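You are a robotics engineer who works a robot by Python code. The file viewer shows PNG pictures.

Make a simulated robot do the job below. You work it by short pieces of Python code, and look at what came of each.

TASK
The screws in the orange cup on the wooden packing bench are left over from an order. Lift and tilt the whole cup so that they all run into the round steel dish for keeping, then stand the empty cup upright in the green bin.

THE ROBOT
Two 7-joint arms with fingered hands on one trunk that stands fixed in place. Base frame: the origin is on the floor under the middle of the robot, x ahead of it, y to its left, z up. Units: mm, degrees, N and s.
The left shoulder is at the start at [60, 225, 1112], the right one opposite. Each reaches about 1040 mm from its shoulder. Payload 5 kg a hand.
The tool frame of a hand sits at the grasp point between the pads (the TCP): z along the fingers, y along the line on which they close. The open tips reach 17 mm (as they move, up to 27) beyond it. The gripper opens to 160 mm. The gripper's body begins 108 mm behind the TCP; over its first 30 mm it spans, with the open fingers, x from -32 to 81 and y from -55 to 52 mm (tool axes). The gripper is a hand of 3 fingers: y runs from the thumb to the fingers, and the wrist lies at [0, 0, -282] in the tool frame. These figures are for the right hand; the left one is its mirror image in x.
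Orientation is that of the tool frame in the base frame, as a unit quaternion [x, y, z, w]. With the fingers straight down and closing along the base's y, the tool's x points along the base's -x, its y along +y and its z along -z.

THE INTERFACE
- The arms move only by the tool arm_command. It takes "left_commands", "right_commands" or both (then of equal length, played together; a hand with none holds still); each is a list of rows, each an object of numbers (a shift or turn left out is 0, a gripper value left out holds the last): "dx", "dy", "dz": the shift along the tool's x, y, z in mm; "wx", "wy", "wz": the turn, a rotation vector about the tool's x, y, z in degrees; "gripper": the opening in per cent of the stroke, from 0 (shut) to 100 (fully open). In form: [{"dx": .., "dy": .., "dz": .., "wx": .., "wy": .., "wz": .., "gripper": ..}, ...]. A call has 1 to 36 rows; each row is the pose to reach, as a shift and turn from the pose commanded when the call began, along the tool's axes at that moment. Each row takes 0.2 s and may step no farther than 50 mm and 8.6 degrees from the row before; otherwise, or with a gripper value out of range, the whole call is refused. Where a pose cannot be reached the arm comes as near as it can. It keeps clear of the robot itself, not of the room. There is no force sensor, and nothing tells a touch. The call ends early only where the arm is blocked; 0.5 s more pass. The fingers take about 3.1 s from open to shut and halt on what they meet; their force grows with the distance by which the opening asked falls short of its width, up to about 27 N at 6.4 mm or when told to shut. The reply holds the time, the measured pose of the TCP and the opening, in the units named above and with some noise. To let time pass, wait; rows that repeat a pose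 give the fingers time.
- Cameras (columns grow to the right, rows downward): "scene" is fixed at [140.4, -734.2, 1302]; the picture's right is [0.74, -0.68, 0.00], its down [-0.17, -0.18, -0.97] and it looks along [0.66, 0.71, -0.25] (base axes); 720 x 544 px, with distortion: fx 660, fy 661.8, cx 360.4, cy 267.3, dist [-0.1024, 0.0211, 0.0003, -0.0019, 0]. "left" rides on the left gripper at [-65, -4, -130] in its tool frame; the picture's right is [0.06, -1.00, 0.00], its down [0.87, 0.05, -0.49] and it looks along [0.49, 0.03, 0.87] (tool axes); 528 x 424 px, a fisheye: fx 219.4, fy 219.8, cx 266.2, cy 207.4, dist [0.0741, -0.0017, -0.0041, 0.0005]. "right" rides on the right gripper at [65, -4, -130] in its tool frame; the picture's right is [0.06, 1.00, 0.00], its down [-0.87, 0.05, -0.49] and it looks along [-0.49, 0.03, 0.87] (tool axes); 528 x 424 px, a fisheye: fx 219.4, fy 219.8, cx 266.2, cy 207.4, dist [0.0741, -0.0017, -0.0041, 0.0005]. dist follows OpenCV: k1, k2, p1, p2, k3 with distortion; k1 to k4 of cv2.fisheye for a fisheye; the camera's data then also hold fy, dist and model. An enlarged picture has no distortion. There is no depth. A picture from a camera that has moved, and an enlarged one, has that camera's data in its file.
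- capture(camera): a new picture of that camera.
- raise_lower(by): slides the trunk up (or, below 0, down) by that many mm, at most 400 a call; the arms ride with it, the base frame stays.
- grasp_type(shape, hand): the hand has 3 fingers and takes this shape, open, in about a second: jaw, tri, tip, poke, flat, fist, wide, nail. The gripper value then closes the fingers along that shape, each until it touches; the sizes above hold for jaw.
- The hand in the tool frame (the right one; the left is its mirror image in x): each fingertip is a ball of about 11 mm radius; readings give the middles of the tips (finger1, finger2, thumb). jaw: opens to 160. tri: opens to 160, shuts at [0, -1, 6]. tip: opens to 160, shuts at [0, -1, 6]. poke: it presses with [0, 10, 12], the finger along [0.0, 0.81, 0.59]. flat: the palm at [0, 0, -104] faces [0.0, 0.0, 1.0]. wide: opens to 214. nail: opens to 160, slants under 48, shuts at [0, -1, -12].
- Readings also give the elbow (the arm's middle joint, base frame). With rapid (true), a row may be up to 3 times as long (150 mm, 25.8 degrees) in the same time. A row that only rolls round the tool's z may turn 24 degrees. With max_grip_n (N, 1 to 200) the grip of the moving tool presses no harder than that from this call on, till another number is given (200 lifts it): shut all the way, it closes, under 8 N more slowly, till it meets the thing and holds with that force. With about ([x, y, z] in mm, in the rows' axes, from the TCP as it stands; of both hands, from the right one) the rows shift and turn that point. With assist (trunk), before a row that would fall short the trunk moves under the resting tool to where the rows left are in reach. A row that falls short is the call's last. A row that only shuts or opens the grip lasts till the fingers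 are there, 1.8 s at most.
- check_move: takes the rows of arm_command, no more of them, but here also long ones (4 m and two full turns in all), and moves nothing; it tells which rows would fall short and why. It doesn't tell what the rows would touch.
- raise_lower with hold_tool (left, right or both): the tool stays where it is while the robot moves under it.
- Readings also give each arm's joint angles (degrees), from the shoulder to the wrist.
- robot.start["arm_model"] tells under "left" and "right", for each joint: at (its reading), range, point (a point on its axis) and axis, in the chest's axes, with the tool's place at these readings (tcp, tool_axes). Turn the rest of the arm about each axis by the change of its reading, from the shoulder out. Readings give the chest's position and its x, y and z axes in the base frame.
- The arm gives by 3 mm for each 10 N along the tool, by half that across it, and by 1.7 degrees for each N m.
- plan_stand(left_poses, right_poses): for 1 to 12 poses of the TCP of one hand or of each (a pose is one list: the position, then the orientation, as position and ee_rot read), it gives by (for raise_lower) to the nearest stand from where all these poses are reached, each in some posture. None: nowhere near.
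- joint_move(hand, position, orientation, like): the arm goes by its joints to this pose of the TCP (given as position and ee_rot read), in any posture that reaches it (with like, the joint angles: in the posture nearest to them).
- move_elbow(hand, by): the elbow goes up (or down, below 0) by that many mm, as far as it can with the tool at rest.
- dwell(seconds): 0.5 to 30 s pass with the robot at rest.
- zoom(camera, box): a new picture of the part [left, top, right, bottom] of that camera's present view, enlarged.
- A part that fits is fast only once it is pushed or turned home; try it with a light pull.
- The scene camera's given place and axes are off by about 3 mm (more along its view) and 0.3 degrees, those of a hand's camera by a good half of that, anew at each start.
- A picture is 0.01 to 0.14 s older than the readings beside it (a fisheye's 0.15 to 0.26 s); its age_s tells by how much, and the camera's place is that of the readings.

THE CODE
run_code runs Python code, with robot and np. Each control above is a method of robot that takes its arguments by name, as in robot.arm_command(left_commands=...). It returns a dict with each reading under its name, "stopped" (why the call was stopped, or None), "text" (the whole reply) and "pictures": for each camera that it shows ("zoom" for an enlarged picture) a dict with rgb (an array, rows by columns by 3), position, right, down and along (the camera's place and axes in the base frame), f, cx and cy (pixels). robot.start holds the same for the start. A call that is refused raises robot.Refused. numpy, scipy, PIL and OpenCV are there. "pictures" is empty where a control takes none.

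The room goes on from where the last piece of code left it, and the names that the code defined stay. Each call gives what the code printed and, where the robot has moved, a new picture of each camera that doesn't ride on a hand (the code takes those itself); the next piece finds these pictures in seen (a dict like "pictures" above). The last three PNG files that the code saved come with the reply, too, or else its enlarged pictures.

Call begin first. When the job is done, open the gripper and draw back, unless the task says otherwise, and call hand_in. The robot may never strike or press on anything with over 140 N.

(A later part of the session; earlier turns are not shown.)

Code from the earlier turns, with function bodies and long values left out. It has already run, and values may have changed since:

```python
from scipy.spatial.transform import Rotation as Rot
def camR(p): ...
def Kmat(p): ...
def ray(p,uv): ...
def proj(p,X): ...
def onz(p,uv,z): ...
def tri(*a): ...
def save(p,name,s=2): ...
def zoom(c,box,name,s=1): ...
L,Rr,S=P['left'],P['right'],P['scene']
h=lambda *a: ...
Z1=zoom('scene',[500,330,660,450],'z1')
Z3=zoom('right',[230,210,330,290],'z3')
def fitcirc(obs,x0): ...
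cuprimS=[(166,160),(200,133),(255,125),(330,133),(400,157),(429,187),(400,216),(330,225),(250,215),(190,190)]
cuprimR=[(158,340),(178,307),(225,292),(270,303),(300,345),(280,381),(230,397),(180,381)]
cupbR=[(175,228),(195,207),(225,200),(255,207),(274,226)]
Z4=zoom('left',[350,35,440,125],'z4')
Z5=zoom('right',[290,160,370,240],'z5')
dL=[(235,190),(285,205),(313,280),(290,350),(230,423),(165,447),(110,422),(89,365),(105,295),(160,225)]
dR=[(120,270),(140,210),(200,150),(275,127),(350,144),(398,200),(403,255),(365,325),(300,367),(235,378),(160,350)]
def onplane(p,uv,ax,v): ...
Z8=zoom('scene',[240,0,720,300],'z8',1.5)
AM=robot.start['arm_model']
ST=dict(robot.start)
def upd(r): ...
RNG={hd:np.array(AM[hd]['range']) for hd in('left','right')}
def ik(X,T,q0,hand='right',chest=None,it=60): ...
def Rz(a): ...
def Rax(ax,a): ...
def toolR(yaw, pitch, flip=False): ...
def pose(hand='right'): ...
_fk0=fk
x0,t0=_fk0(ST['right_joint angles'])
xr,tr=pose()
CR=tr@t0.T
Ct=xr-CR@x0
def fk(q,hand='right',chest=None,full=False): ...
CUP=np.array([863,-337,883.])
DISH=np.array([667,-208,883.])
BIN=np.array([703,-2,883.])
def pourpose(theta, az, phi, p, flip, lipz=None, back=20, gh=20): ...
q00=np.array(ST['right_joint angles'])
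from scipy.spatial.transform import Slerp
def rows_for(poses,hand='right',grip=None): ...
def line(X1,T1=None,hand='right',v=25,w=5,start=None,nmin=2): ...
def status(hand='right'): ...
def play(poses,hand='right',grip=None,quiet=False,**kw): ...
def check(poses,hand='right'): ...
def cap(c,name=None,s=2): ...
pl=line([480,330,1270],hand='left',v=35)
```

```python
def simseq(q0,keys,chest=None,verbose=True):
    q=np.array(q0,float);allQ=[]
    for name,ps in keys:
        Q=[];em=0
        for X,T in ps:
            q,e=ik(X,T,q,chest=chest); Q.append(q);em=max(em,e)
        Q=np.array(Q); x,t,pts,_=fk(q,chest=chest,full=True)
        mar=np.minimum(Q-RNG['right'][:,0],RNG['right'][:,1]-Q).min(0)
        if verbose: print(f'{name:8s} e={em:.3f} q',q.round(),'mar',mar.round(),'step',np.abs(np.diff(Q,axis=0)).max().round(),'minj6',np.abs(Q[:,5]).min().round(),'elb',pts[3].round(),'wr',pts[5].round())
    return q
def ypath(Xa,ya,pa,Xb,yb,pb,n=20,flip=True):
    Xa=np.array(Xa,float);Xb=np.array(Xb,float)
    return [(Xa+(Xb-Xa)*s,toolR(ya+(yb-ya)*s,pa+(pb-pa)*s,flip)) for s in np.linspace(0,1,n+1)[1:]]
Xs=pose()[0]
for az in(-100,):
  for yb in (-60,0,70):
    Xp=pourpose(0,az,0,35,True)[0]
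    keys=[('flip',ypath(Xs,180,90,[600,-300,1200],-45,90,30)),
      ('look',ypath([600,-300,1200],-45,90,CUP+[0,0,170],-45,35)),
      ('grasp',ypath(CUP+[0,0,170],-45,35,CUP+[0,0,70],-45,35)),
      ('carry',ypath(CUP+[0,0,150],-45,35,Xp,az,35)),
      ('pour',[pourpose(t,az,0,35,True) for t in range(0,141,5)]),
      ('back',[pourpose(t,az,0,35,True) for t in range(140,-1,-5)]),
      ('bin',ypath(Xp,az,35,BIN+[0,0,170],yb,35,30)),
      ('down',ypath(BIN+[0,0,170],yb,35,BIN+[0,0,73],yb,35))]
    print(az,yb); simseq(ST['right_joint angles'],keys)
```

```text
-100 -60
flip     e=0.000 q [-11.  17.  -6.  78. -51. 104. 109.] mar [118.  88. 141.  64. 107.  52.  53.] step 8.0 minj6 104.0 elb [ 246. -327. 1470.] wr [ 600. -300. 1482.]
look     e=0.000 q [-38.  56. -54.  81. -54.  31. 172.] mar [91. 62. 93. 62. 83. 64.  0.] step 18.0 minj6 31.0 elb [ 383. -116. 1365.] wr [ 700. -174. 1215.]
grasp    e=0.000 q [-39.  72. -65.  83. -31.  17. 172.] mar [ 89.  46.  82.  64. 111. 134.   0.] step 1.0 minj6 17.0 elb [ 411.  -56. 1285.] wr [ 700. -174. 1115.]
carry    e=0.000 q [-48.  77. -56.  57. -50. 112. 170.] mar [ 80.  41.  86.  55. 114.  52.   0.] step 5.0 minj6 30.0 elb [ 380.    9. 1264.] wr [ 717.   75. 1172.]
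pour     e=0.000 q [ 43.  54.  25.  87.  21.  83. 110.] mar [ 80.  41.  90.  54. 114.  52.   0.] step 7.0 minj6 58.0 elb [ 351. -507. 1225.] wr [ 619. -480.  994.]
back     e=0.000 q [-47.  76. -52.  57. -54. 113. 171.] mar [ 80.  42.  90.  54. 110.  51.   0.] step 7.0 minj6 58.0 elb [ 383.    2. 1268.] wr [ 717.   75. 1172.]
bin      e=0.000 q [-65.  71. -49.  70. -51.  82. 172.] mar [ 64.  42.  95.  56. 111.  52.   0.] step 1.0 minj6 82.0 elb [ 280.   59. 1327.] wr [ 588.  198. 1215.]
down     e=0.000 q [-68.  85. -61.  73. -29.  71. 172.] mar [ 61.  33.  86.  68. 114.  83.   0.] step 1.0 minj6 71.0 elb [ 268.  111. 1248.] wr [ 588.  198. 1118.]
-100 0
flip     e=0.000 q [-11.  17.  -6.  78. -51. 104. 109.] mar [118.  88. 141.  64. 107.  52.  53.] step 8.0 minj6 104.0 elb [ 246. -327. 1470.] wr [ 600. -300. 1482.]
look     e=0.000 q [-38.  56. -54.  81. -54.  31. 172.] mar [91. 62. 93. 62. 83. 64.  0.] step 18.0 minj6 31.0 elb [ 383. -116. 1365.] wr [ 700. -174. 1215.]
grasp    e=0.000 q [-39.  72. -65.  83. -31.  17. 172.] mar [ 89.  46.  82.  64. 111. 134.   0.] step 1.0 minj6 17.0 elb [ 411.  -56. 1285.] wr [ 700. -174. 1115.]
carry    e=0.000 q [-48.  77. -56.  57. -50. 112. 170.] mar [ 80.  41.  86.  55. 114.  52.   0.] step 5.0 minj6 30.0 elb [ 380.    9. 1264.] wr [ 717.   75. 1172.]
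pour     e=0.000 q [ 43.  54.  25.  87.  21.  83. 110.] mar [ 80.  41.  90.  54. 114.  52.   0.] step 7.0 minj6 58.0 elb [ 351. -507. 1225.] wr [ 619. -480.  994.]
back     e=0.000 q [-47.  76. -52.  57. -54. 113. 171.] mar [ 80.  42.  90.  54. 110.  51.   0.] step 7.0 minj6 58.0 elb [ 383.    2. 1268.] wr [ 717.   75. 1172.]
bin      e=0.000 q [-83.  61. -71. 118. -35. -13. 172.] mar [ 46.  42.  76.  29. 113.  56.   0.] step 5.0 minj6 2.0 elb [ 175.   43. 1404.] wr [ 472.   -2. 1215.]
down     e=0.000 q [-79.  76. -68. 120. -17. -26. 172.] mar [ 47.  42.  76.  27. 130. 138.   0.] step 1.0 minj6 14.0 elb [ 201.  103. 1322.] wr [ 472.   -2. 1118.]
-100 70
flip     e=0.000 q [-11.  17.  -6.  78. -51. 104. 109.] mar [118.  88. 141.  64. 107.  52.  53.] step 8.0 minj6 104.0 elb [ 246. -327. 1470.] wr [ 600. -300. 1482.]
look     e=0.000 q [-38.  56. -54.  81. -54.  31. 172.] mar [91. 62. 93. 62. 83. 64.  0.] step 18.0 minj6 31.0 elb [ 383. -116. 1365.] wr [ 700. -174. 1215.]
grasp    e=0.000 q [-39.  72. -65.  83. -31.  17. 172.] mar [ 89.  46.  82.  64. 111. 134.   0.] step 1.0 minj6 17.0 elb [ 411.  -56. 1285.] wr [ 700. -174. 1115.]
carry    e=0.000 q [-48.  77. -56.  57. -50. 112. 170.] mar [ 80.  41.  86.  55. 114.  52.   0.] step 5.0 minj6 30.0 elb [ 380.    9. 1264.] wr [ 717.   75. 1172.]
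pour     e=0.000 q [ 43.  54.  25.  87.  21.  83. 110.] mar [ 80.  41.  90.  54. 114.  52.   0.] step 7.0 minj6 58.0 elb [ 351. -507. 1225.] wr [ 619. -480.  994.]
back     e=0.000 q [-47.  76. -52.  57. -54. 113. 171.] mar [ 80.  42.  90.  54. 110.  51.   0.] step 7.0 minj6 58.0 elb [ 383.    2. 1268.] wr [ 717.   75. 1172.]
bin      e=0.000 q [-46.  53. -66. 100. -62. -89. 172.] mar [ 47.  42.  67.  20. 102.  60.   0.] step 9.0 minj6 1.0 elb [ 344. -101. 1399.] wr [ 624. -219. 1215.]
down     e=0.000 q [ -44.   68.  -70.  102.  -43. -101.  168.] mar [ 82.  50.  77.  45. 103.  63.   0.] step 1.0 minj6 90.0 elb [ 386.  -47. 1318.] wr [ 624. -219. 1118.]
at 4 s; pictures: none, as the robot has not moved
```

```python
import time
rng=np.random.default_rng(0)
def sols(X,T,n=25,chest=None):
    out=[]
    lo,hi=RNG['right'].T
    for i in range(n):
        q0=np.r_[rng.uniform(-20,40),rng.uniform(20,80),rng.uniform(-40,60),80,rng.uniform(-150,150),rng.choice([-80,80]),rng.uniform(-150,150)]
        q,e=ik(X,T,q0,chest=chest,it=40)
        if e<1e-3: out.append(q)
    return out
t0=time.time()
for flip,az,phi,p in [(True,-100,0,35),(True,-100,-30,35),(False,-100,0,35),(False,-100,-30,35),(False,-100,0,45)]:
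    print('flip',flip,'az',az,'phi',phi,'p',p)
    res=[]
    for q in sols(*pourpose(70,az,phi,p,flip),n=14):
        Q=[q];em=0
        for t in range(60,-1,-10):
            qq,e=ik(*pourpose(t,az,phi,p,flip),Q[0],it=15);Q.insert(0,qq);em=max(em,e)
        for t in range(80,141,10):
            qq,e=ik(*pourpose(t,az,phi,p,flip),Q[-1],it=15);Q.append(qq);em=max(em,e)
        Q=np.array(Q); mar=np.minimum(Q-RNG['right'][:,0],RNG['right'][:,1]-Q).min(0)
        if em<2e-3: res.append((mar.min(),Q))
    res.sort(key=lambda a:-a[0])
    for m,Q in res[:4]: print('  ',round(m),Q[0].round(),Q[7].round(),Q[-1].round(),fk(Q[0],full=True)[2][3].round(),fk(Q[-1],full=True)[2][3].round())
print(time.time()-t0)
```

```text
flip True az -100 phi 0 p 35
   17 [-52.  91. -85.  57. -23. 112. 154.] [-44.  54. -69.  88.  26.  81. 136.] [ 12.  54. -25.  87.  36. 118.  81.] [ 363.   56. 1202.] [ 425. -375. 1272.]
   16 [-52.  90. -83.  57. -24. 112. 154.] [-44.  53. -67.  88.  24.  79. 137.] [ 12.  54. -24.  87.  36. 117.  81.] [ 364.   55. 1205.] [ 423. -378. 1273.]
   8 [ -48.   78.  -57.   57. -156. -112.   62.] [ -27.   38.  -34.   88. -144.  -66.   17.] [ 30.  51.   4.  87. -91. -96. -24.] [ 379.   11. 1262.] [ 383. -455. 1258.]
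   2 [ -46.   75.  -49.   57. -162. -113.   67.] [ -18.   36.  -20.   88. -155.  -64.   24.] [  42.   54.   22.   87. -107.  -85.  -22.] [ 386.   -5. 1273.] [ 356. -500. 1232.]
flip True az -100 phi -30 p 35
   19 [ -18.   53.   18.   90.  139. -118.   89.] [ 34.  33.  52. 114. 119. -41.  66.] [ 81.  99.  90. 111. 141. -36.  15.] [ 414. -185. 1346.] [ 182. -565.  921.]
   19 [ -22.   53.   12.   90.  140. -113.   86.] [ 27.  29.  41. 114. 124. -34.  60.] [ 81.  97.  88. 111. 145. -34.  11.] [ 405. -171. 1355.] [ 183. -571.  934.]
   18 [ -71.  100.  -96.   90. -129.  -69.   -4.] [-59.  53. -79. 114. -86. -53. -53.] [   9.   49.  -28.  111.  -46. -110.  -60.] [ 250.  140. 1174.] [ 409. -368. 1308.]
   18 [ -23.   52.   11.   90.  140. -111.   85.] [ 25.  28.  39. 114. 125. -33.  59.] [ 81.  96.  87. 111. 146. -33.   9.] [ 403. -167. 1358.] [ 183. -573.  938.]
flip False az -100 phi 0 p 35
   46 [-41.  71. -35.  57. -71. 118.  -4.] [ -9.  34.  -5.  88. -20.  63.  -2.] [ 46.  55.  29.  87.  19.  81. -67.] [ 399.  -36. 1286.] [ 345. -516. 1217.]
   32 [ -29.   67.   -8.   57. -100.  132.   -2.] [ 19.  39.  37.  88. -53.  71.  18.] [ 65.  76.  70.  87. -20.  68. -31.] [ 426.  -94. 1287.] [ 285. -572. 1075.]
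   29 [ -27.   66.   -3.   57. -106.  135.   -3.] [ 25.  43.  48.  88. -62.  75.  21.] [ 67.  82.  78.  87. -32.  69. -22.] [ 432. -104. 1285.] [ 277. -570. 1035.]
   28 [ -27.   66.   -1.   57. -107.  136.   -4.] [ 27.  44.  51.  88. -65.  77.  22.] [ 67.  84.  80.  87. -35.  70. -21.] [ 433. -107. 1284.] [ 276. -568. 1026.]
flip False az -100 phi -30 p 35
   28 [-36.  52.  -9.  90. -94.  96.  16.] [ 11.  25.  20. 114. -55.  25.  33.] [ 80.  90.  82. 111. -35.  29. -18.] [ 370. -113. 1379.] [ 187. -587.  973.]
   22 [ -25.   52.    7.   90. -109.  108.   13.] [ 29.  30.  45. 114. -77.  36.  44.] [ 81.  96.  87. 111. -52.  34.  -7.] [ 397. -158. 1363.] [ 183. -572.  936.]
   17 [ -19.   53.   17.   90. -119.  117.   10.] [ 43.  42.  67. 114. -95.  54.  46.] [ 81. 101.  91. 111. -62.  39.  -1.] [ 412. -182. 1348.] [ 181. -557.  908.]
   6 [ -23.   52.   11.   90.  140. -111.  -95.] [  25.   28.   39.  114.  125.  -33. -121.] [  81.   99.   89.  111.  141.  -36. -166.] [ 403. -167. 1357.] [ 182. -565.  922.]
flip False az -100 phi 0 p 45
   53 [-40.  64. -33.  62. -63. 109.   1.] [ -3.  33.  -3.  91.  -8.  60. -13.] [ 46.  61.  29.  84.  21.  90. -75.] [ 391.  -60. 1322.] [ 354. -518. 1178.]
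   52 [-37.  63. -25.  62. -70. 112.   3.] [  4.  33.   6.  91. -14.  60.  -7.] [ 52.  64.  38.  84.  15.  84. -68.] [ 398.  -78. 1324.] [ 337. -537. 1154.]
   49 [-34.  61. -18.  62. -77. 115.   4.] [ 11.  34.  16.  91. -21.  60.  -2.] [ 57.  68.  48.  84.   8.  79. -60.] [ 405.  -95. 1325.] [ 320. -552. 1123.]
   43 [-29.  61.  -9.  62. -86. 119.   5.] [ 20.  36.  29.  91. -32.  61.   5.] [ 62.  75.  60.  84.  -4.  74. -48.] [ 415. -116. 1322.] [ 299. -564. 1075.]
3.7929370403289795
at 4 s; pictures: none, as the robot has not moved
```

```python
PITCH=40; YAW=-55
Tg=toolR(YAW,PITCH,False)
Xg=np.array([863,-337,950.])-4.5*np.array([np.cos(np.radians(YAW)),np.sin(np.radians(YAW)),0])
Xh=Xg-Tg[:,2]*130+[0,0,30]
print(Xh)
az=-105
Xp=pourpose(0,az,0,PITCH,False)[0]
keys=[('hover',line(Xh,Tg)),
      ('grasp',ypath(Xh,YAW,PITCH,Xg,YAW,PITCH,flip=False)),
      ('carry',ypath(Xg+[0,0,80],YAW,PITCH,Xp,az,PITCH,flip=False)),
      ('pour',[pourpose(t,az,0,PITCH,False) for t in range(0,141,5)]),
      ('back',[pourpose(t,az,0,PITCH,False) for t in range(140,-1,-5)]),
      ('bin',ypath(Xp,az,PITCH,BIN+[0,0,170],75,PITCH,30,flip=False)),
      ('down',ypath(BIN+[0,0,170],75,PITCH,BIN+[0,0,73],75,PITCH,flip=False))]
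simseq(ST['right_joint angles'],keys)
pl=line(Xh,Tg,v=25,w=5); print(len(pl))
check(pl)
```

```text
[ 803.3 -251.7 1063.6]
hover    e=0.000 q [-19.  45.  -3.  81. -98.  79.  -3.] mar [110.  73. 139.  51.  66.  54.  49.] step 9.0 minj6 72.0 elb [ 385. -216. 1385.] wr [ 679.  -75. 1245.]
grasp    e=0.000 q [  -8.   56.   -3.   73. -101.   67.    3.] mar [110.  62. 144.  66.  63.  86. 169.] step 1.0 minj6 67.0 elb [ 440. -244. 1307.] wr [ 737. -157. 1131.]
carry    e=0.000 q [-31.  67. -15.  52. -88. 130.  -3.] mar [ 98.  51. 132.  50.  67.  34. 166.] step 3.0 minj6 74.0 elb [ 426.  -89. 1284.] wr [ 738.   56. 1191.]
pour     e=0.000 q [ 66.  74.  65.  91.  -6.  62. -40.] mar [ 63.  44.  82.  50.  76.  34. 132.] step 5.0 minj6 49.0 elb [ 274. -579. 1081.] wr [ 595. -476.  969.]
back     e=0.000 q [-31.  67. -15.  52. -88. 130.  -3.] mar [ 63.  44.  82.  50.  76.  34. 132.] step 5.0 minj6 49.0 elb [ 426.  -89. 1284.] wr [ 738.   56. 1191.]
bin      e=0.000 q [  13.   37.   27.   94. -151.  -42.   17.] mar [ 96.  53. 120.  24.  13.  41. 151.] step 8.0 minj6 3.0 elb [ 360. -366. 1374.] wr [ 647. -210. 1234.]
down     e=0.000 q [  16.   46.   27.   97. -152.  -33.    6.] mar [113.  72. 120.  50.  12. 122. 156.] step 1.0 minj6 33.0 elb [ 395. -377. 1324.] wr [ 647. -210. 1137.]
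20
every row is in reach
right fingertips at the last pose, as now bent (base frame): [[872.0, -198.0, 1047.0], [883.0, -213.0, 1070.0], [728.0, -309.0, 1059.0]]
at 4 s; pictures: scene
```

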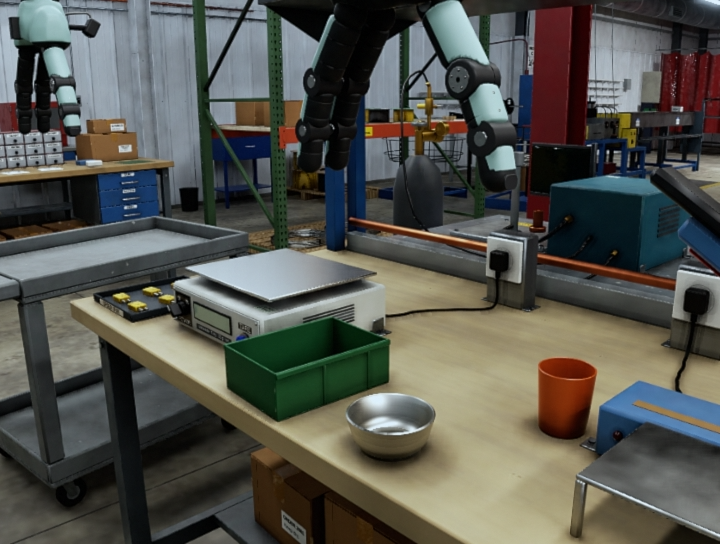

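```python
pl=line([780,-290,1170],toolR(-20,76,False),v=30)
r=check(pl)
if 'every row' in r['text']:
    play(pl)
    robot.dwell(seconds=0.5)
    C1=cap('right','c1')
    u,v=proj(C1,CUP+[0,0,60]); print(u,v)
    Zc1=zoom('right',[int(u-40),int(v-40),int(u+40),int(v+40)],'zc1',1.5)
```

```text
every row is in reach
right fingertips at the last pose, as now bent (base frame): [[796.0, -202.0, 1159.0], [823.0, -212.0, 1166.0], [747.0, -378.0, 1164.0]]
right [779.0, -291.3, 1168.6] open 159.9 q [-5.1, 37.8, 4.1, 51.8, -58.1, 95.8, -91.0] elbow [336.3, -301.6, 1395.1] chest [23.6, 0.8, 1116.3] stopped None t 7.2
  err [-1.  -1.3 -1.4] 0.37
257.221304344381 153.09249607430525
at 8 s; pictures: scene, c1.png, zc1.png
```

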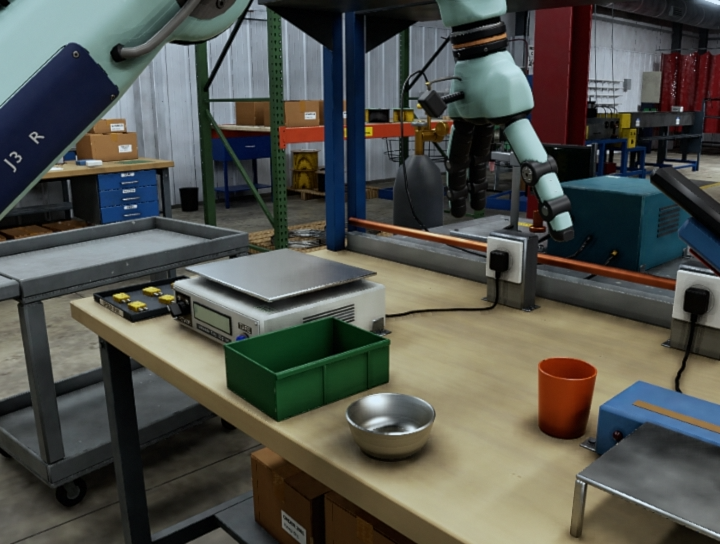

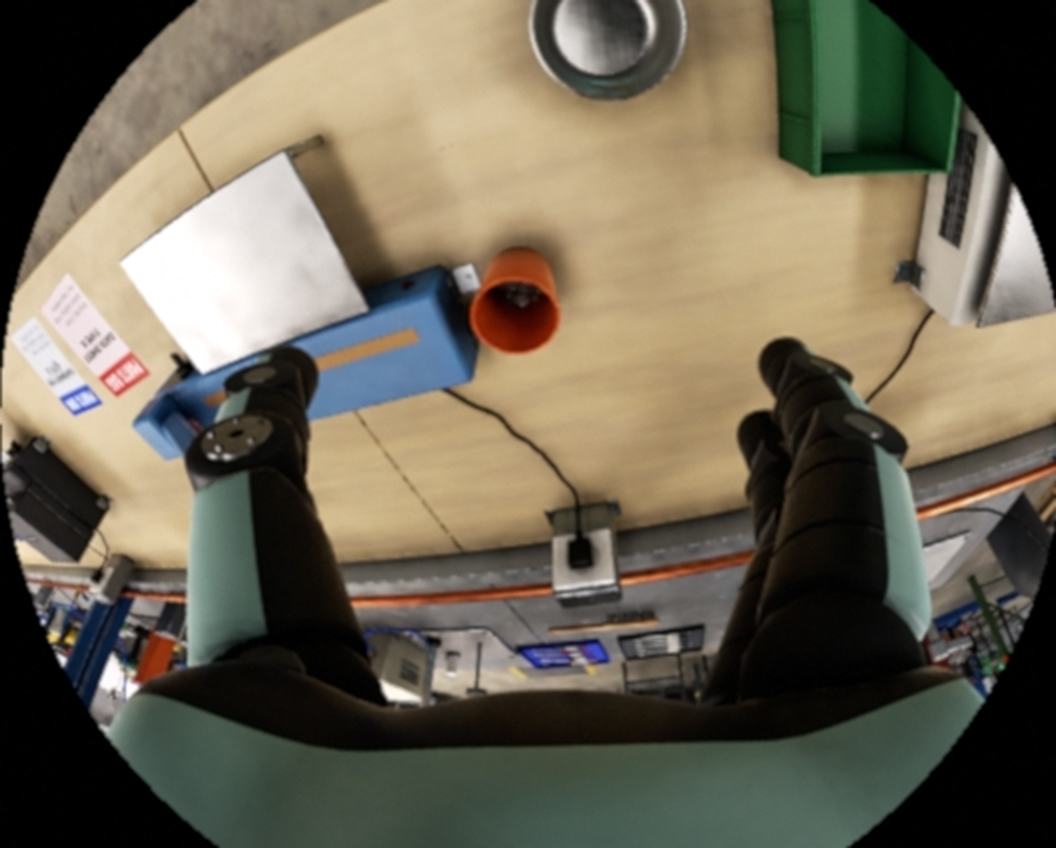

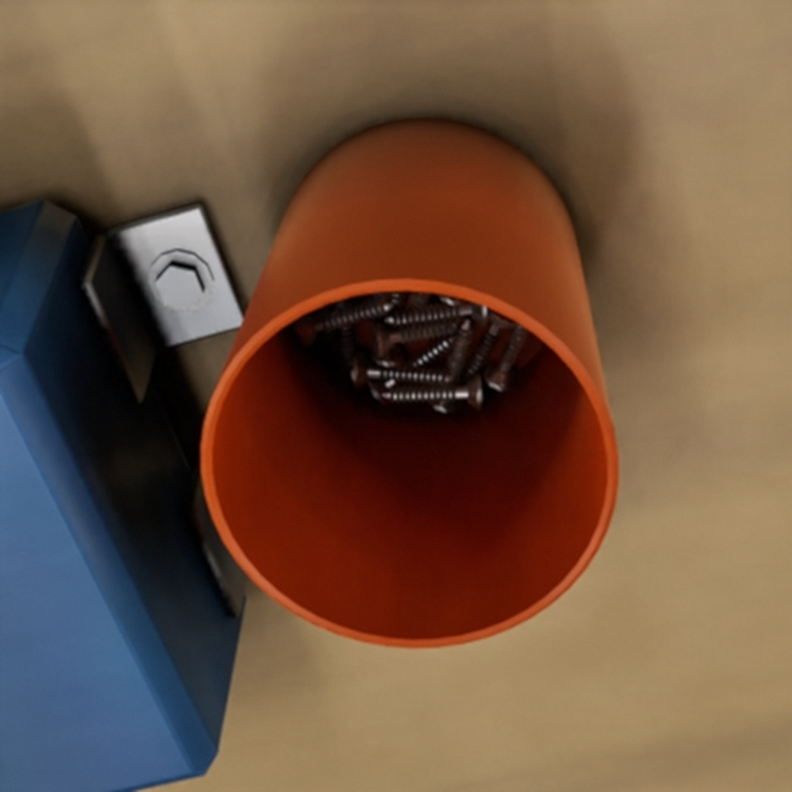

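```python
rimC1=np.array([(201,460),(225,368),(300,304),(410,278),(520,308),(595,380),(619,470),(595,555),(520,620),(420,648),(310,622),(230,550)])/1.5
print(fitcirc([(Zc1,rimC1),(Z3,cuprimR)],[860,-338,965,38]))
print(fitcirc([(Zc1,rimC1),(Z1,cuprimS)],[860,-338,965,38]))
u,v=proj(C1,DISH+[0,0,30]); print(u,v)
Zd1=zoom('right',[255,0,355,60],'zd1',1.5)
pl=line(Xh,Tg,v=25,w=5)
r=check(pl)
if 'every row' in r['text']:
    play(pl,grip=68)
    robot.dwell(seconds=0.5)
    C2=cap('right','c2')
    u,v=proj(C2,CUP+[0,0,50]); print(u,v)
    Zc2=zoom('right',[int(u-55),max(0,int(v-55)),int(u+55),int(v+55)],'zc2',1.5)
```

```text
(array([ 861.3, -333.5,  966.9,   36.8]), array([ 0.4,  0.1, -0.8, -0.8, -0.7, -0.6, -0.6, -0.1, -0.3,  0.8,  0.9,  0.6, -0.8,  0.6,  0.9,  0.3,  1.2,  1. , -0.2, -2.1]))
(array([ 863.8, -336.7,  967.7,   37.1]), array([-2. , -0. ,  1.1,  2.7,  3.3,  3. ,  1.7,  0.1, -2.4, -3.3, -3.9, -3.5, -4. , -2.7,  0.1,  2.1,  4.2,  4.7,  3. ,  0.8, -1.3, -3.8]))
304.1399725667721 11.51223688275337
every row is in reach
right fingertips at the last pose, as now bent (base frame): [[873.0, -196.0, 1050.0], [884.0, -211.0, 1073.0], [729.0, -307.0, 1061.0]]
right [802.7, -251.9, 1064.8] open 106.7 q [-26.6, 45.8, -14.6, 80.1, -88.5, 72.4, -2.9] elbow [345.2, -187.8, 1394.5] chest [24.3, -1.0, 1115.1] stopped None t 10.7
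  err [-0.6 -0.2  1.2] 0.48
267.32287074454706 116.89619154755562
at 11 s; pictures: scene, zd1.png, c2.png, zc2.png
```

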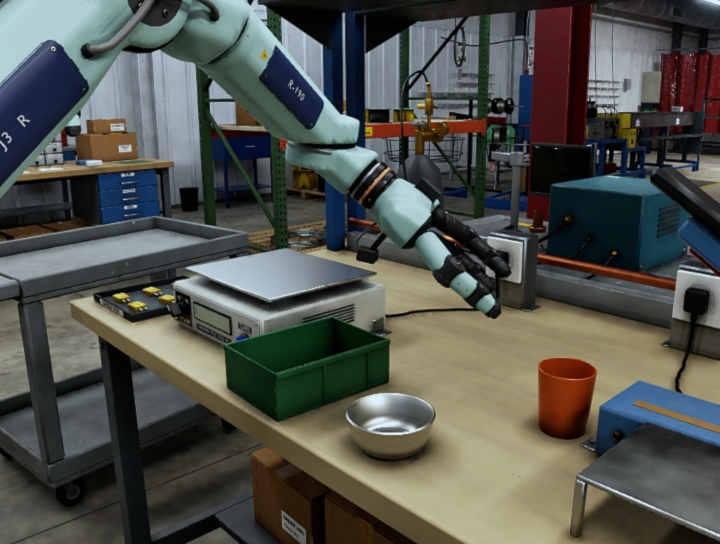

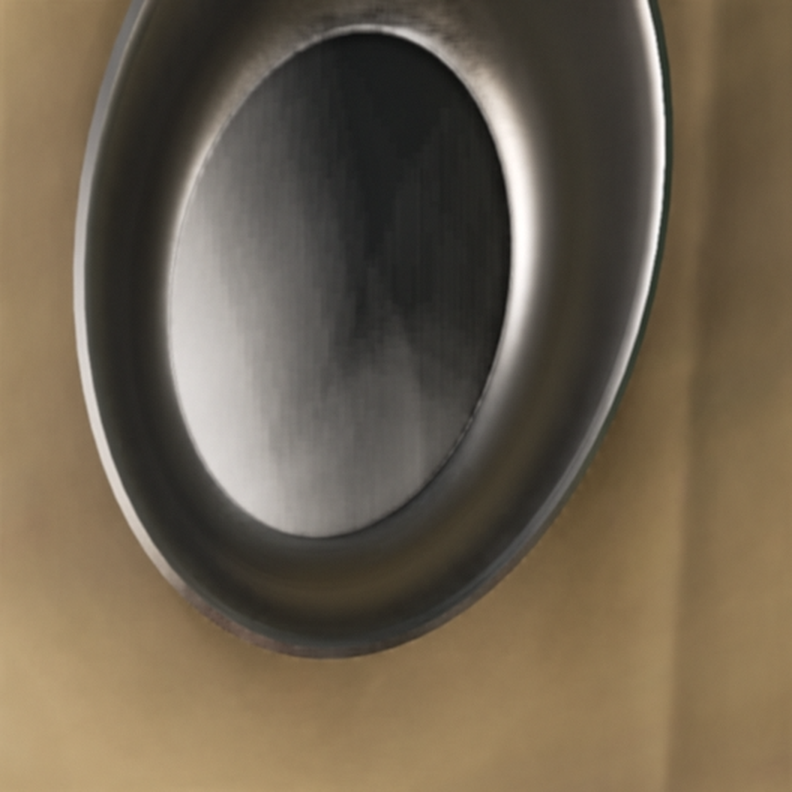

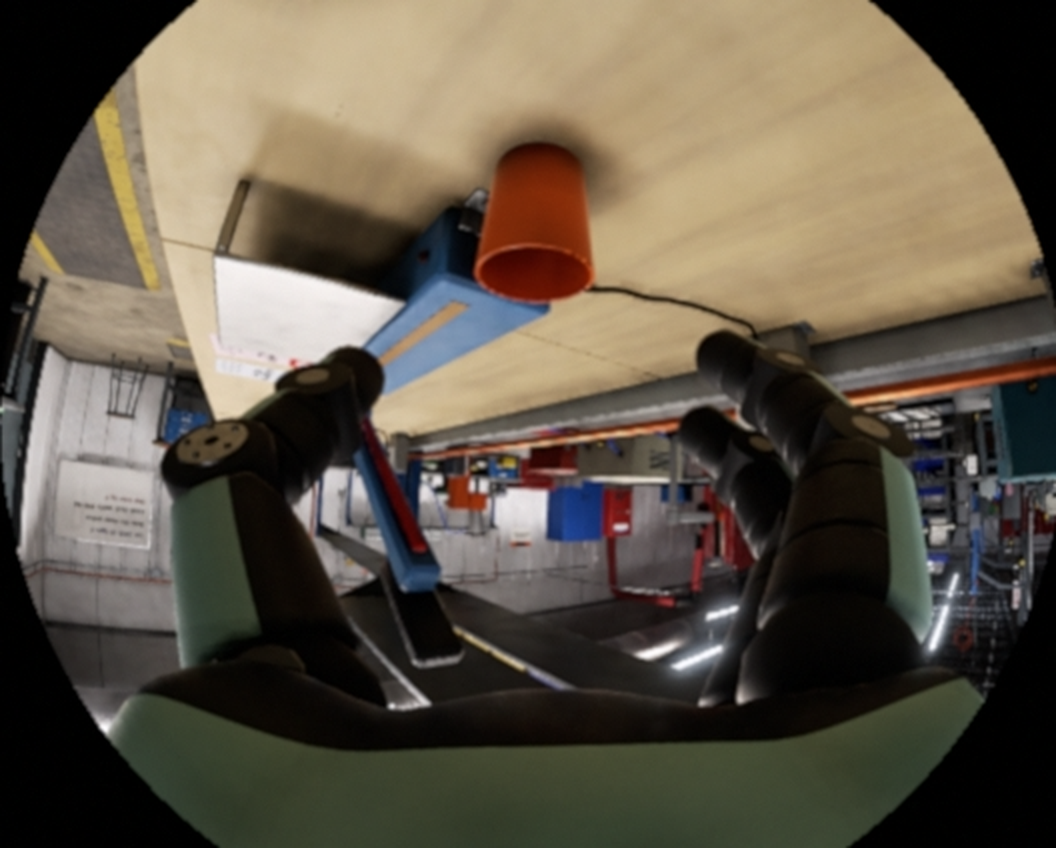

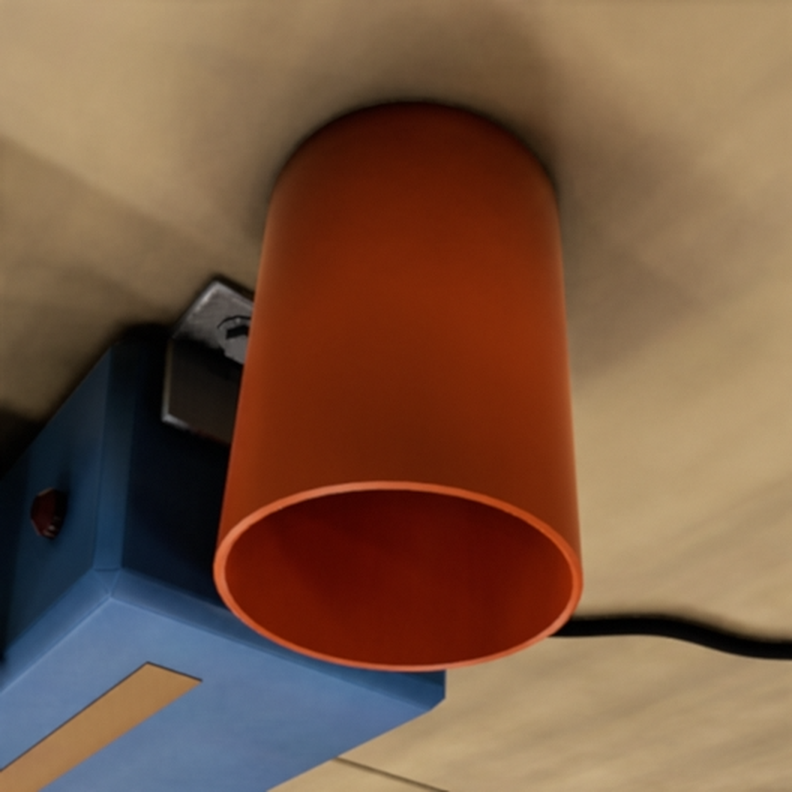

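```python
rimC2=np.array([(213,572),(240,525),(310,492),(390,481),(480,492),(550,528),(583,588),(555,637),(490,661),(410,671),(320,661),(245,624)])/1.5
print(fitcirc([(Zc1,rimC1),(Zc2,rimC2)],[860,-338,965,38]))
print(fitcirc([(Zc1,rimC1),(Zc2,rimC2),(Z3,cuprimR)],[860,-338,965,38]))
bC1=np.array([(305,180),(350,137),(425,118),(500,137),(560,195)])/1.5
bC2=np.array([(275,182),(320,127),(410,100),(500,123),(550,175)])/1.5
print('base',fitcirc([(Zc1,bC1),(Zc2,bC2),(Z3,cupbR)],[860,-338,883,32]))
print('sealer corner',tri((Zc2,np.array((108,585))/1.5),(Zc1,np.array((8,358))/1.5)), tri((Zc2,np.array((444,700))/1.5),(Zc1,np.array((205,772))/1.5)))
print('bracket corner',tri((Zc2,np.array((217,278))/1.5),(Zc1,np.array((199,204))/1.5)))
dC1=np.array([(130,10),(90,130),(73,290),(95,450),(160,580),(250,645),(330,660),(450,622),(560,515),(640,350),(673,160),(660,10)])/1.5
print('dish',fitcirc([(Zd1,dC1),(Z5,dR),(Z4,dL)],[668,-209,922,55]))
print('dish',fitcirc([(Zd1,dC1),(Z5,dR)],[668,-209,922,55]))
print(ST['right_fingertips'])
print('sealer table corner',onz(C1,h(288,152),945),onz(C2,h(217,255),945),tri((C1,h(288,152)),(C2,h(217,255))))
```

```text
(array([ 862.1, -333.8,  967.3,   36.9]), array([ 0.2,  0.5, -0. ,  0.1,  0.1, -0.1, -0.6, -0.7, -1.3, -0.4, -0.2, -0.1, -0.4, -0.8, -0.4,  0.5,  1. ,  0.3,  0.3,  1.5, -0. ,  0.1,  0.7, -0.3]))
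(array([ 861.4, -333.3,  967.6,   36.9]), array([ 0.4,  0.4, -0.5, -0.5, -0.6, -0.6, -0.8, -0.6, -0.9,  0.3,  0.5,  0.4, -0.8, -1.2, -0.8,  0.1,  0.9,  0.3,  0.5,  1.8,  0.3,  0.4,  0.8, -0.5, -0.6,
        1.2,  1.6,  0.7,  1. ,  0.3, -1. , -2.6]))
base (array([ 861.8, -333.2,  882.9,   30.4]), array([ 0.3,  0. , -0.7, -1. , -0.9, -0.3, -0.8, -0.6, -0.1,  0.2, -0.4,  0.4,  0.8,  1.4,  1.7]))
sealer corner (array([ 828.6, -399.2,  951.5]), [0.1, 0.1]) (array([ 929.1, -402. ,  947.8]), [0.6, 0.6])
bracket corner (array([ 837.9, -375.6,  881.9]), [0.4, 0.4])
dish (array([ 667.6, -208.2,  927.5,   54.6]), array([-1. , -0.1,  0.9,  2.2,  3.2,  2.7,  2.5,  1.9,  1. , -0.3, -1.3, -2. , -1.2, -2.1, -0.9,  0.2,  0.5,  1. ,  1.6,  1.2,  0.5,  0. , -1.5, -2.7, -2. ,
       -1. , -2.1,  0.6,  1.7,  0.8,  0.4, -1.4, -3.6]))
dish (array([ 668.7, -208.2,  926.8,   55. ]), array([-0.4,  0.2,  0.8,  1.7,  2.3,  1.5,  1.1,  0.6, -0.1, -1. , -1.5, -1.8, -1.8, -2.3, -0.7,  0.6,  1. ,  1.3,  1.7,  0.8, -0.3, -1. , -2.6]))
[[15.1, 65.3, 7.4], [-15.0, 65.5, 6.9], [0.2, -65.1, 4.6]]
sealer table corner [ 674.8 -461.2  945. ] [ 673.  -470.9  945. ] (array([ 675. , -457.4,  951.3]), [0.1, 0.1])
at 11 s; pictures: none, as the robot has not moved
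```

```python
CUP=np.array([862,-333.5,883.]); DISH=np.array([668,-208,883.])
fw=np.array([np.cos(np.radians(YAW)),np.sin(np.radians(YAW)),0])
Xg=np.array([862,-333.5,947.])-3*fw
play(line(Xg-Tg[:,2]*60,Tg,v=18),grip=63)
play(line(Xg,Tg,v=10))
robot.dwell(seconds=0.5)
C3=cap('right','c3')
Zs=zoom('scene',[460,290,660,450],'zs',1.5)
print(ST['right_fingertips'])
```

```text
right [833.8, -292.7, 985.8] open 100.1 q [-20.3, 52.7, -15.4, 77.4, -89.7, 64.0, 3.2] elbow [383.6, -196.9, 1347.2] chest [24.2, -1.0, 1115.1] stopped None t 13.0
  err [-0.1  0.7  0.2] 0.12
right [858.3, -331.9, 946.5] open 100.1 q [-15.2, 57.2, -15.7, 72.3, -89.5, 59.5, 3.5] elbow [405.9, -209.3, 1314.3] chest [24.4, -1.0, 1115.1] stopped None t 15.0
  err [-2.  -0.9 -0.5] 0.05
[[15.1, 61.5, 6.2], [-15.1, 60.3, 5.3], [0.3, -62.1, 4.8]]
at 16 s; pictures: scene, c3.png, zs.png
```

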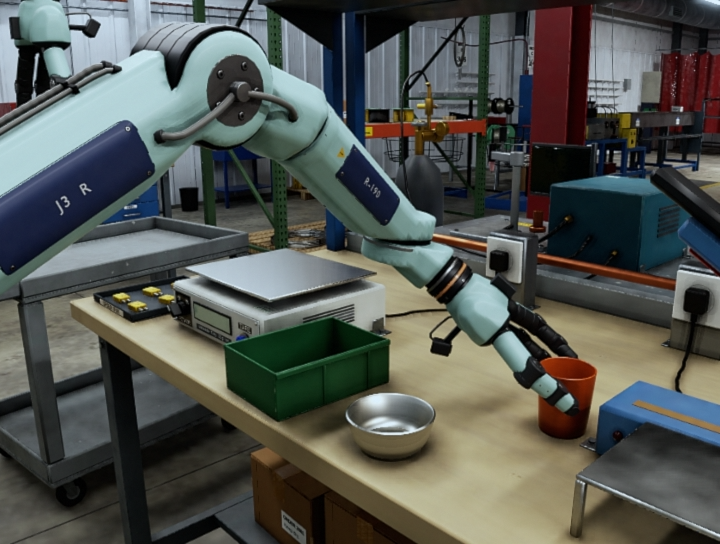

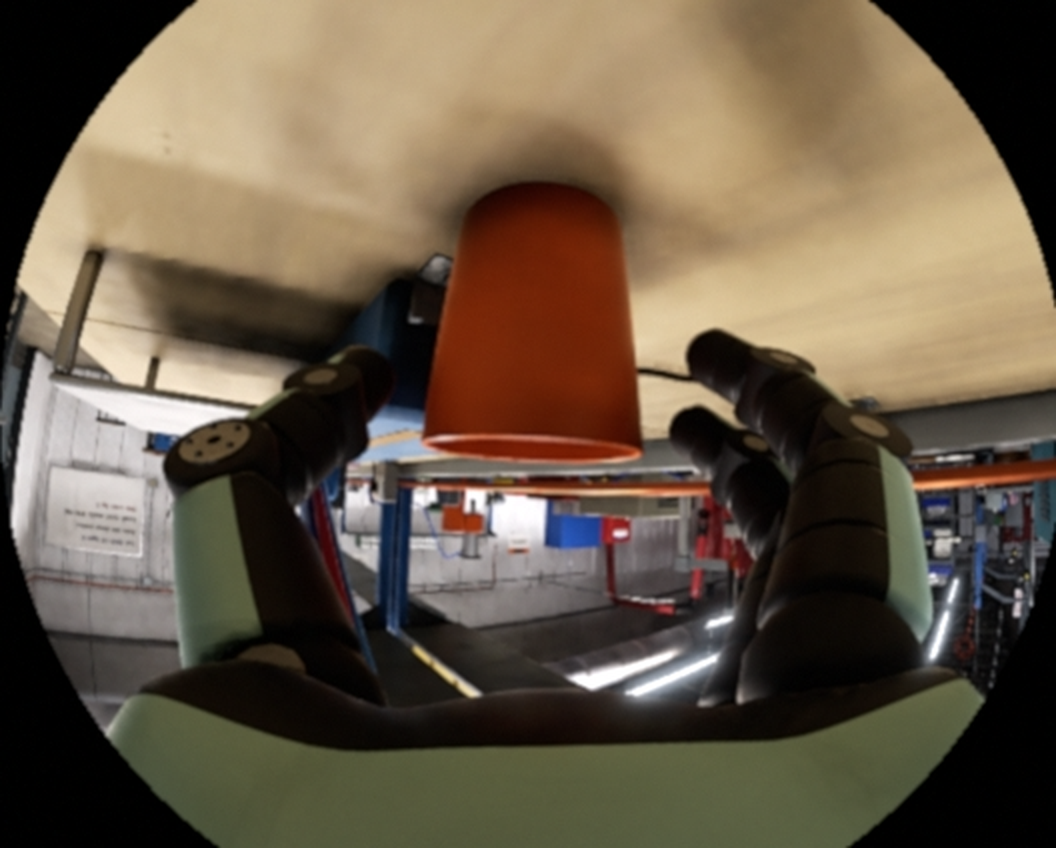

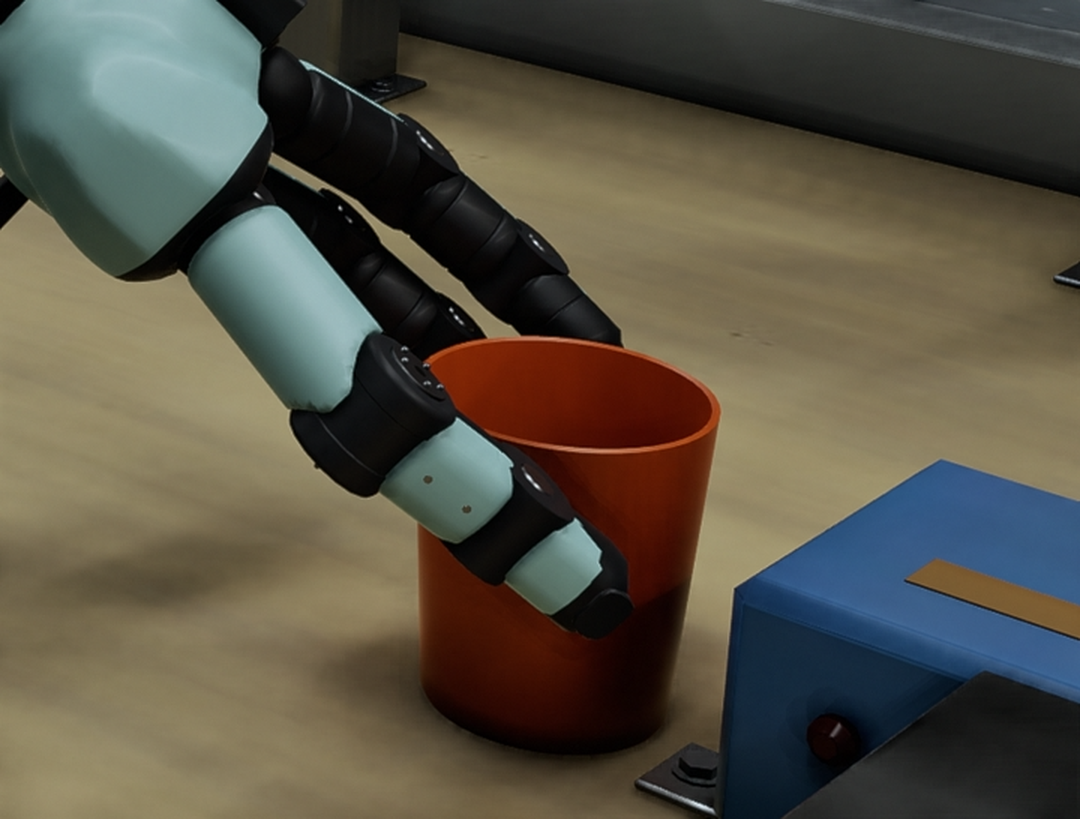

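```python
Xg=np.array([862,-333.5,942.])-3*fw
play(line(Xg,Tg,v=5))
r=upd(robot.arm_command(right_commands=[dict(gripper=g) for g in (58,54,50,47)],max_grip_n=20))
status(); print(ST['right_fingertips'])
r=upd(robot.arm_command(right_commands=[dict(gripper=0)]*3,max_grip_n=20))
status(); print(ST['right_fingertips'])
robot.dwell(seconds=0.5)
C4=cap('right','c4')
Zs=zoom('scene',[460,290,660,450],'zs',1.5)
```

```text
right [861.0, -331.7, 941.5] open 100.1 q [-15.0, 57.9, -15.7, 71.6, -89.4, 59.4, 3.5] elbow [410.6, -207.5, 1313.6] chest [24.4, -0.9, 1115.1] stopped None t 16.3
  err [ 0.7 -0.7 -0.5] 0.05
right [861.0, -331.7, 941.6] open 76.0 q [-15.0, 57.8, -15.7, 71.6, -89.4, 59.4, 3.5] elbow [408.9, -210.1, 1310.4] chest [24.4, -1.0, 1115.1] stopped None t 18.2
[[15.6, 47.4, 6.0], [-15.4, 47.5, 6.3], [-0.1, -49.4, 4.7]]
right [861.0, -331.7, 941.4] open 62.8 q [-15.0, 57.9, -15.7, 71.6, -89.4, 59.4, 3.5] elbow [409.3, -209.2, 1308.3] chest [24.4, -1.0, 1115.1] stopped None t 19.6
[[15.6, 41.8, 6.5], [-14.0, 43.0, 6.0], [-0.2, -41.6, 4.0]]
at 20 s; pictures: scene, c4.png, zs.png
```

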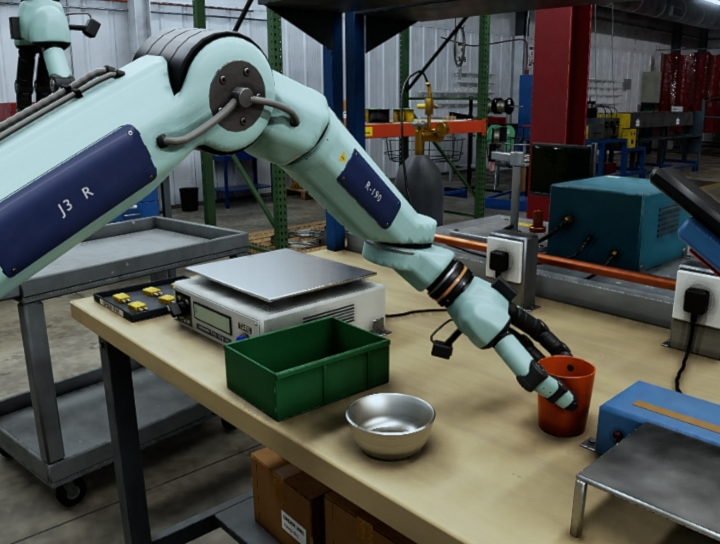

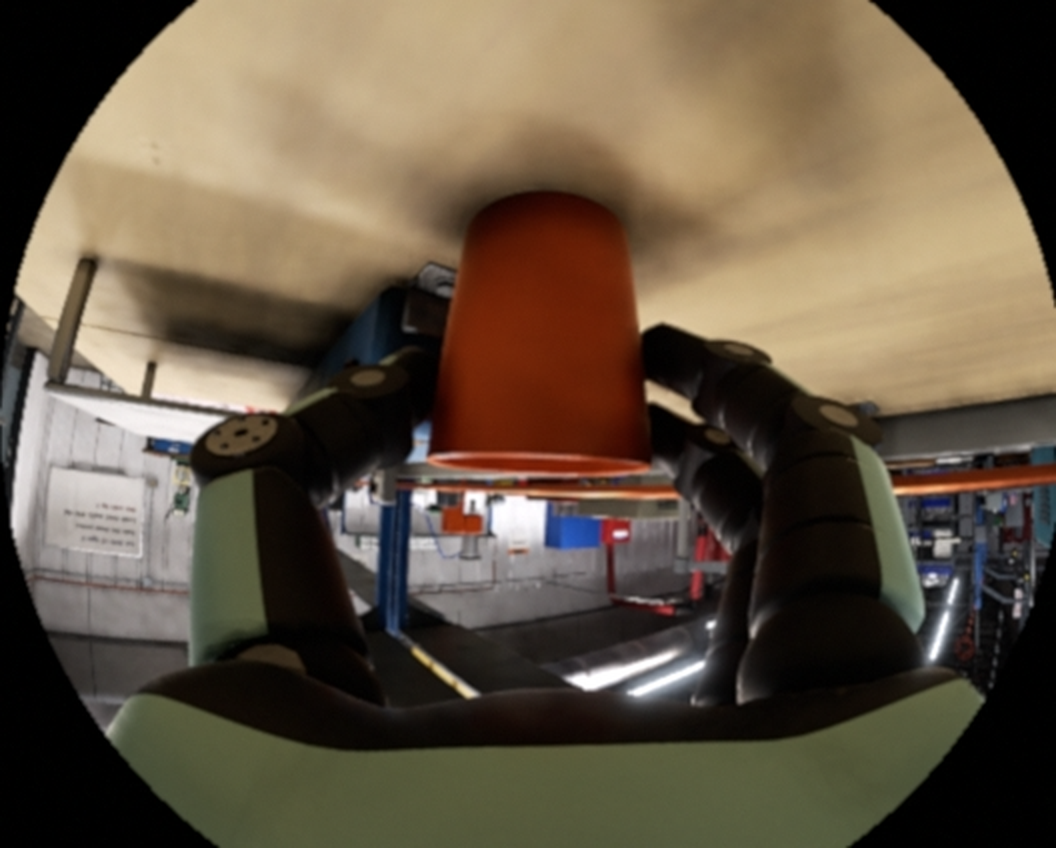

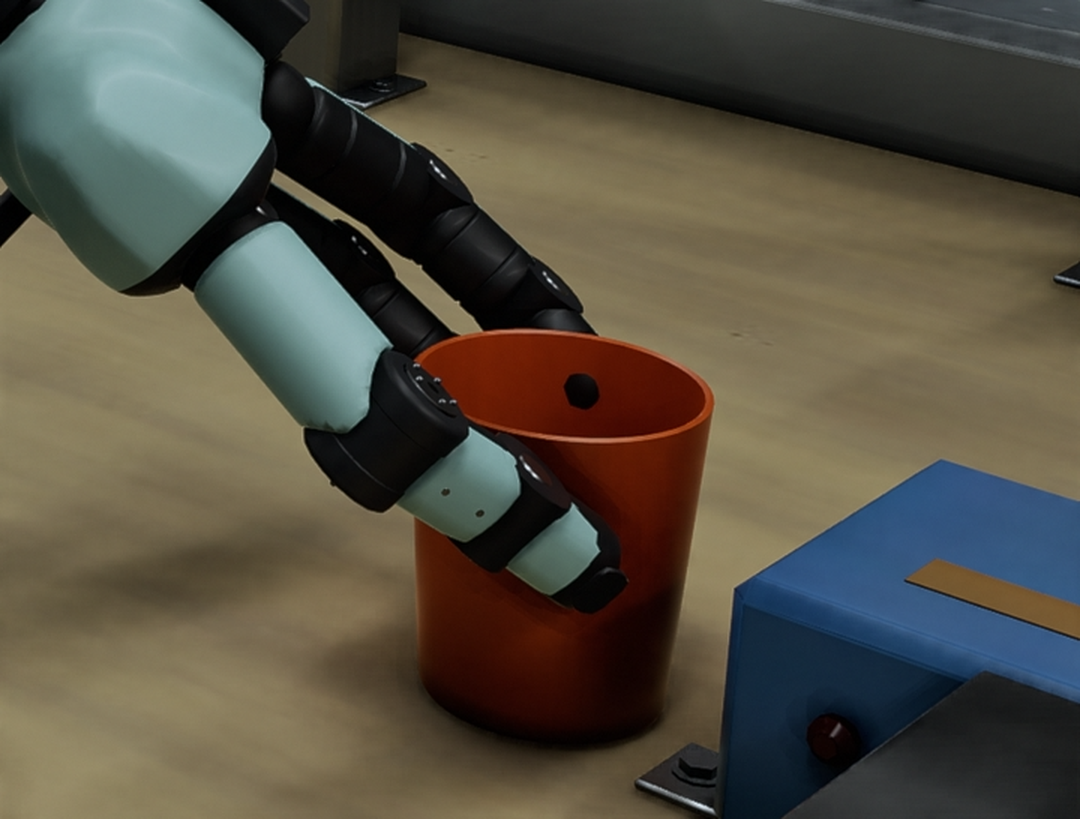

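```python
X,T=pose()
play(line(X+[0,0,25],Tg,v=6)+line([835,-295,1030],Tg,v=14,start=(X+[0,0,25],Tg)))
robot.dwell(seconds=0.5)
print(ST['right_fingertips'])
C5=cap('right','c5')
Zc5=zoom('right',[195,75,345,255],'zc5',1.5)
u,v=proj(S,pose()[0]); Zs5=zoom('scene',[int(u-80),int(v-60),int(u+80),int(v+70)],'zs5',1.5)
```

```text
right [835.1, -293.1, 1031.5] open 61.2 q [-21.0, 49.8, -14.7, 75.5, -88.3, 67.2, -3.0] elbow [369.8, -200.3, 1364.9] chest [24.4, -0.9, 1115.5] stopped None t 23.6
  err [0.1 1.9 1.5] 0.22
[[15.6, 41.8, 6.5], [-15.2, 40.9, 6.3], [-0.2, -41.6, 4.0]]
at 24 s; pictures: scene, c5.png, zc5.png, zs5.png
```

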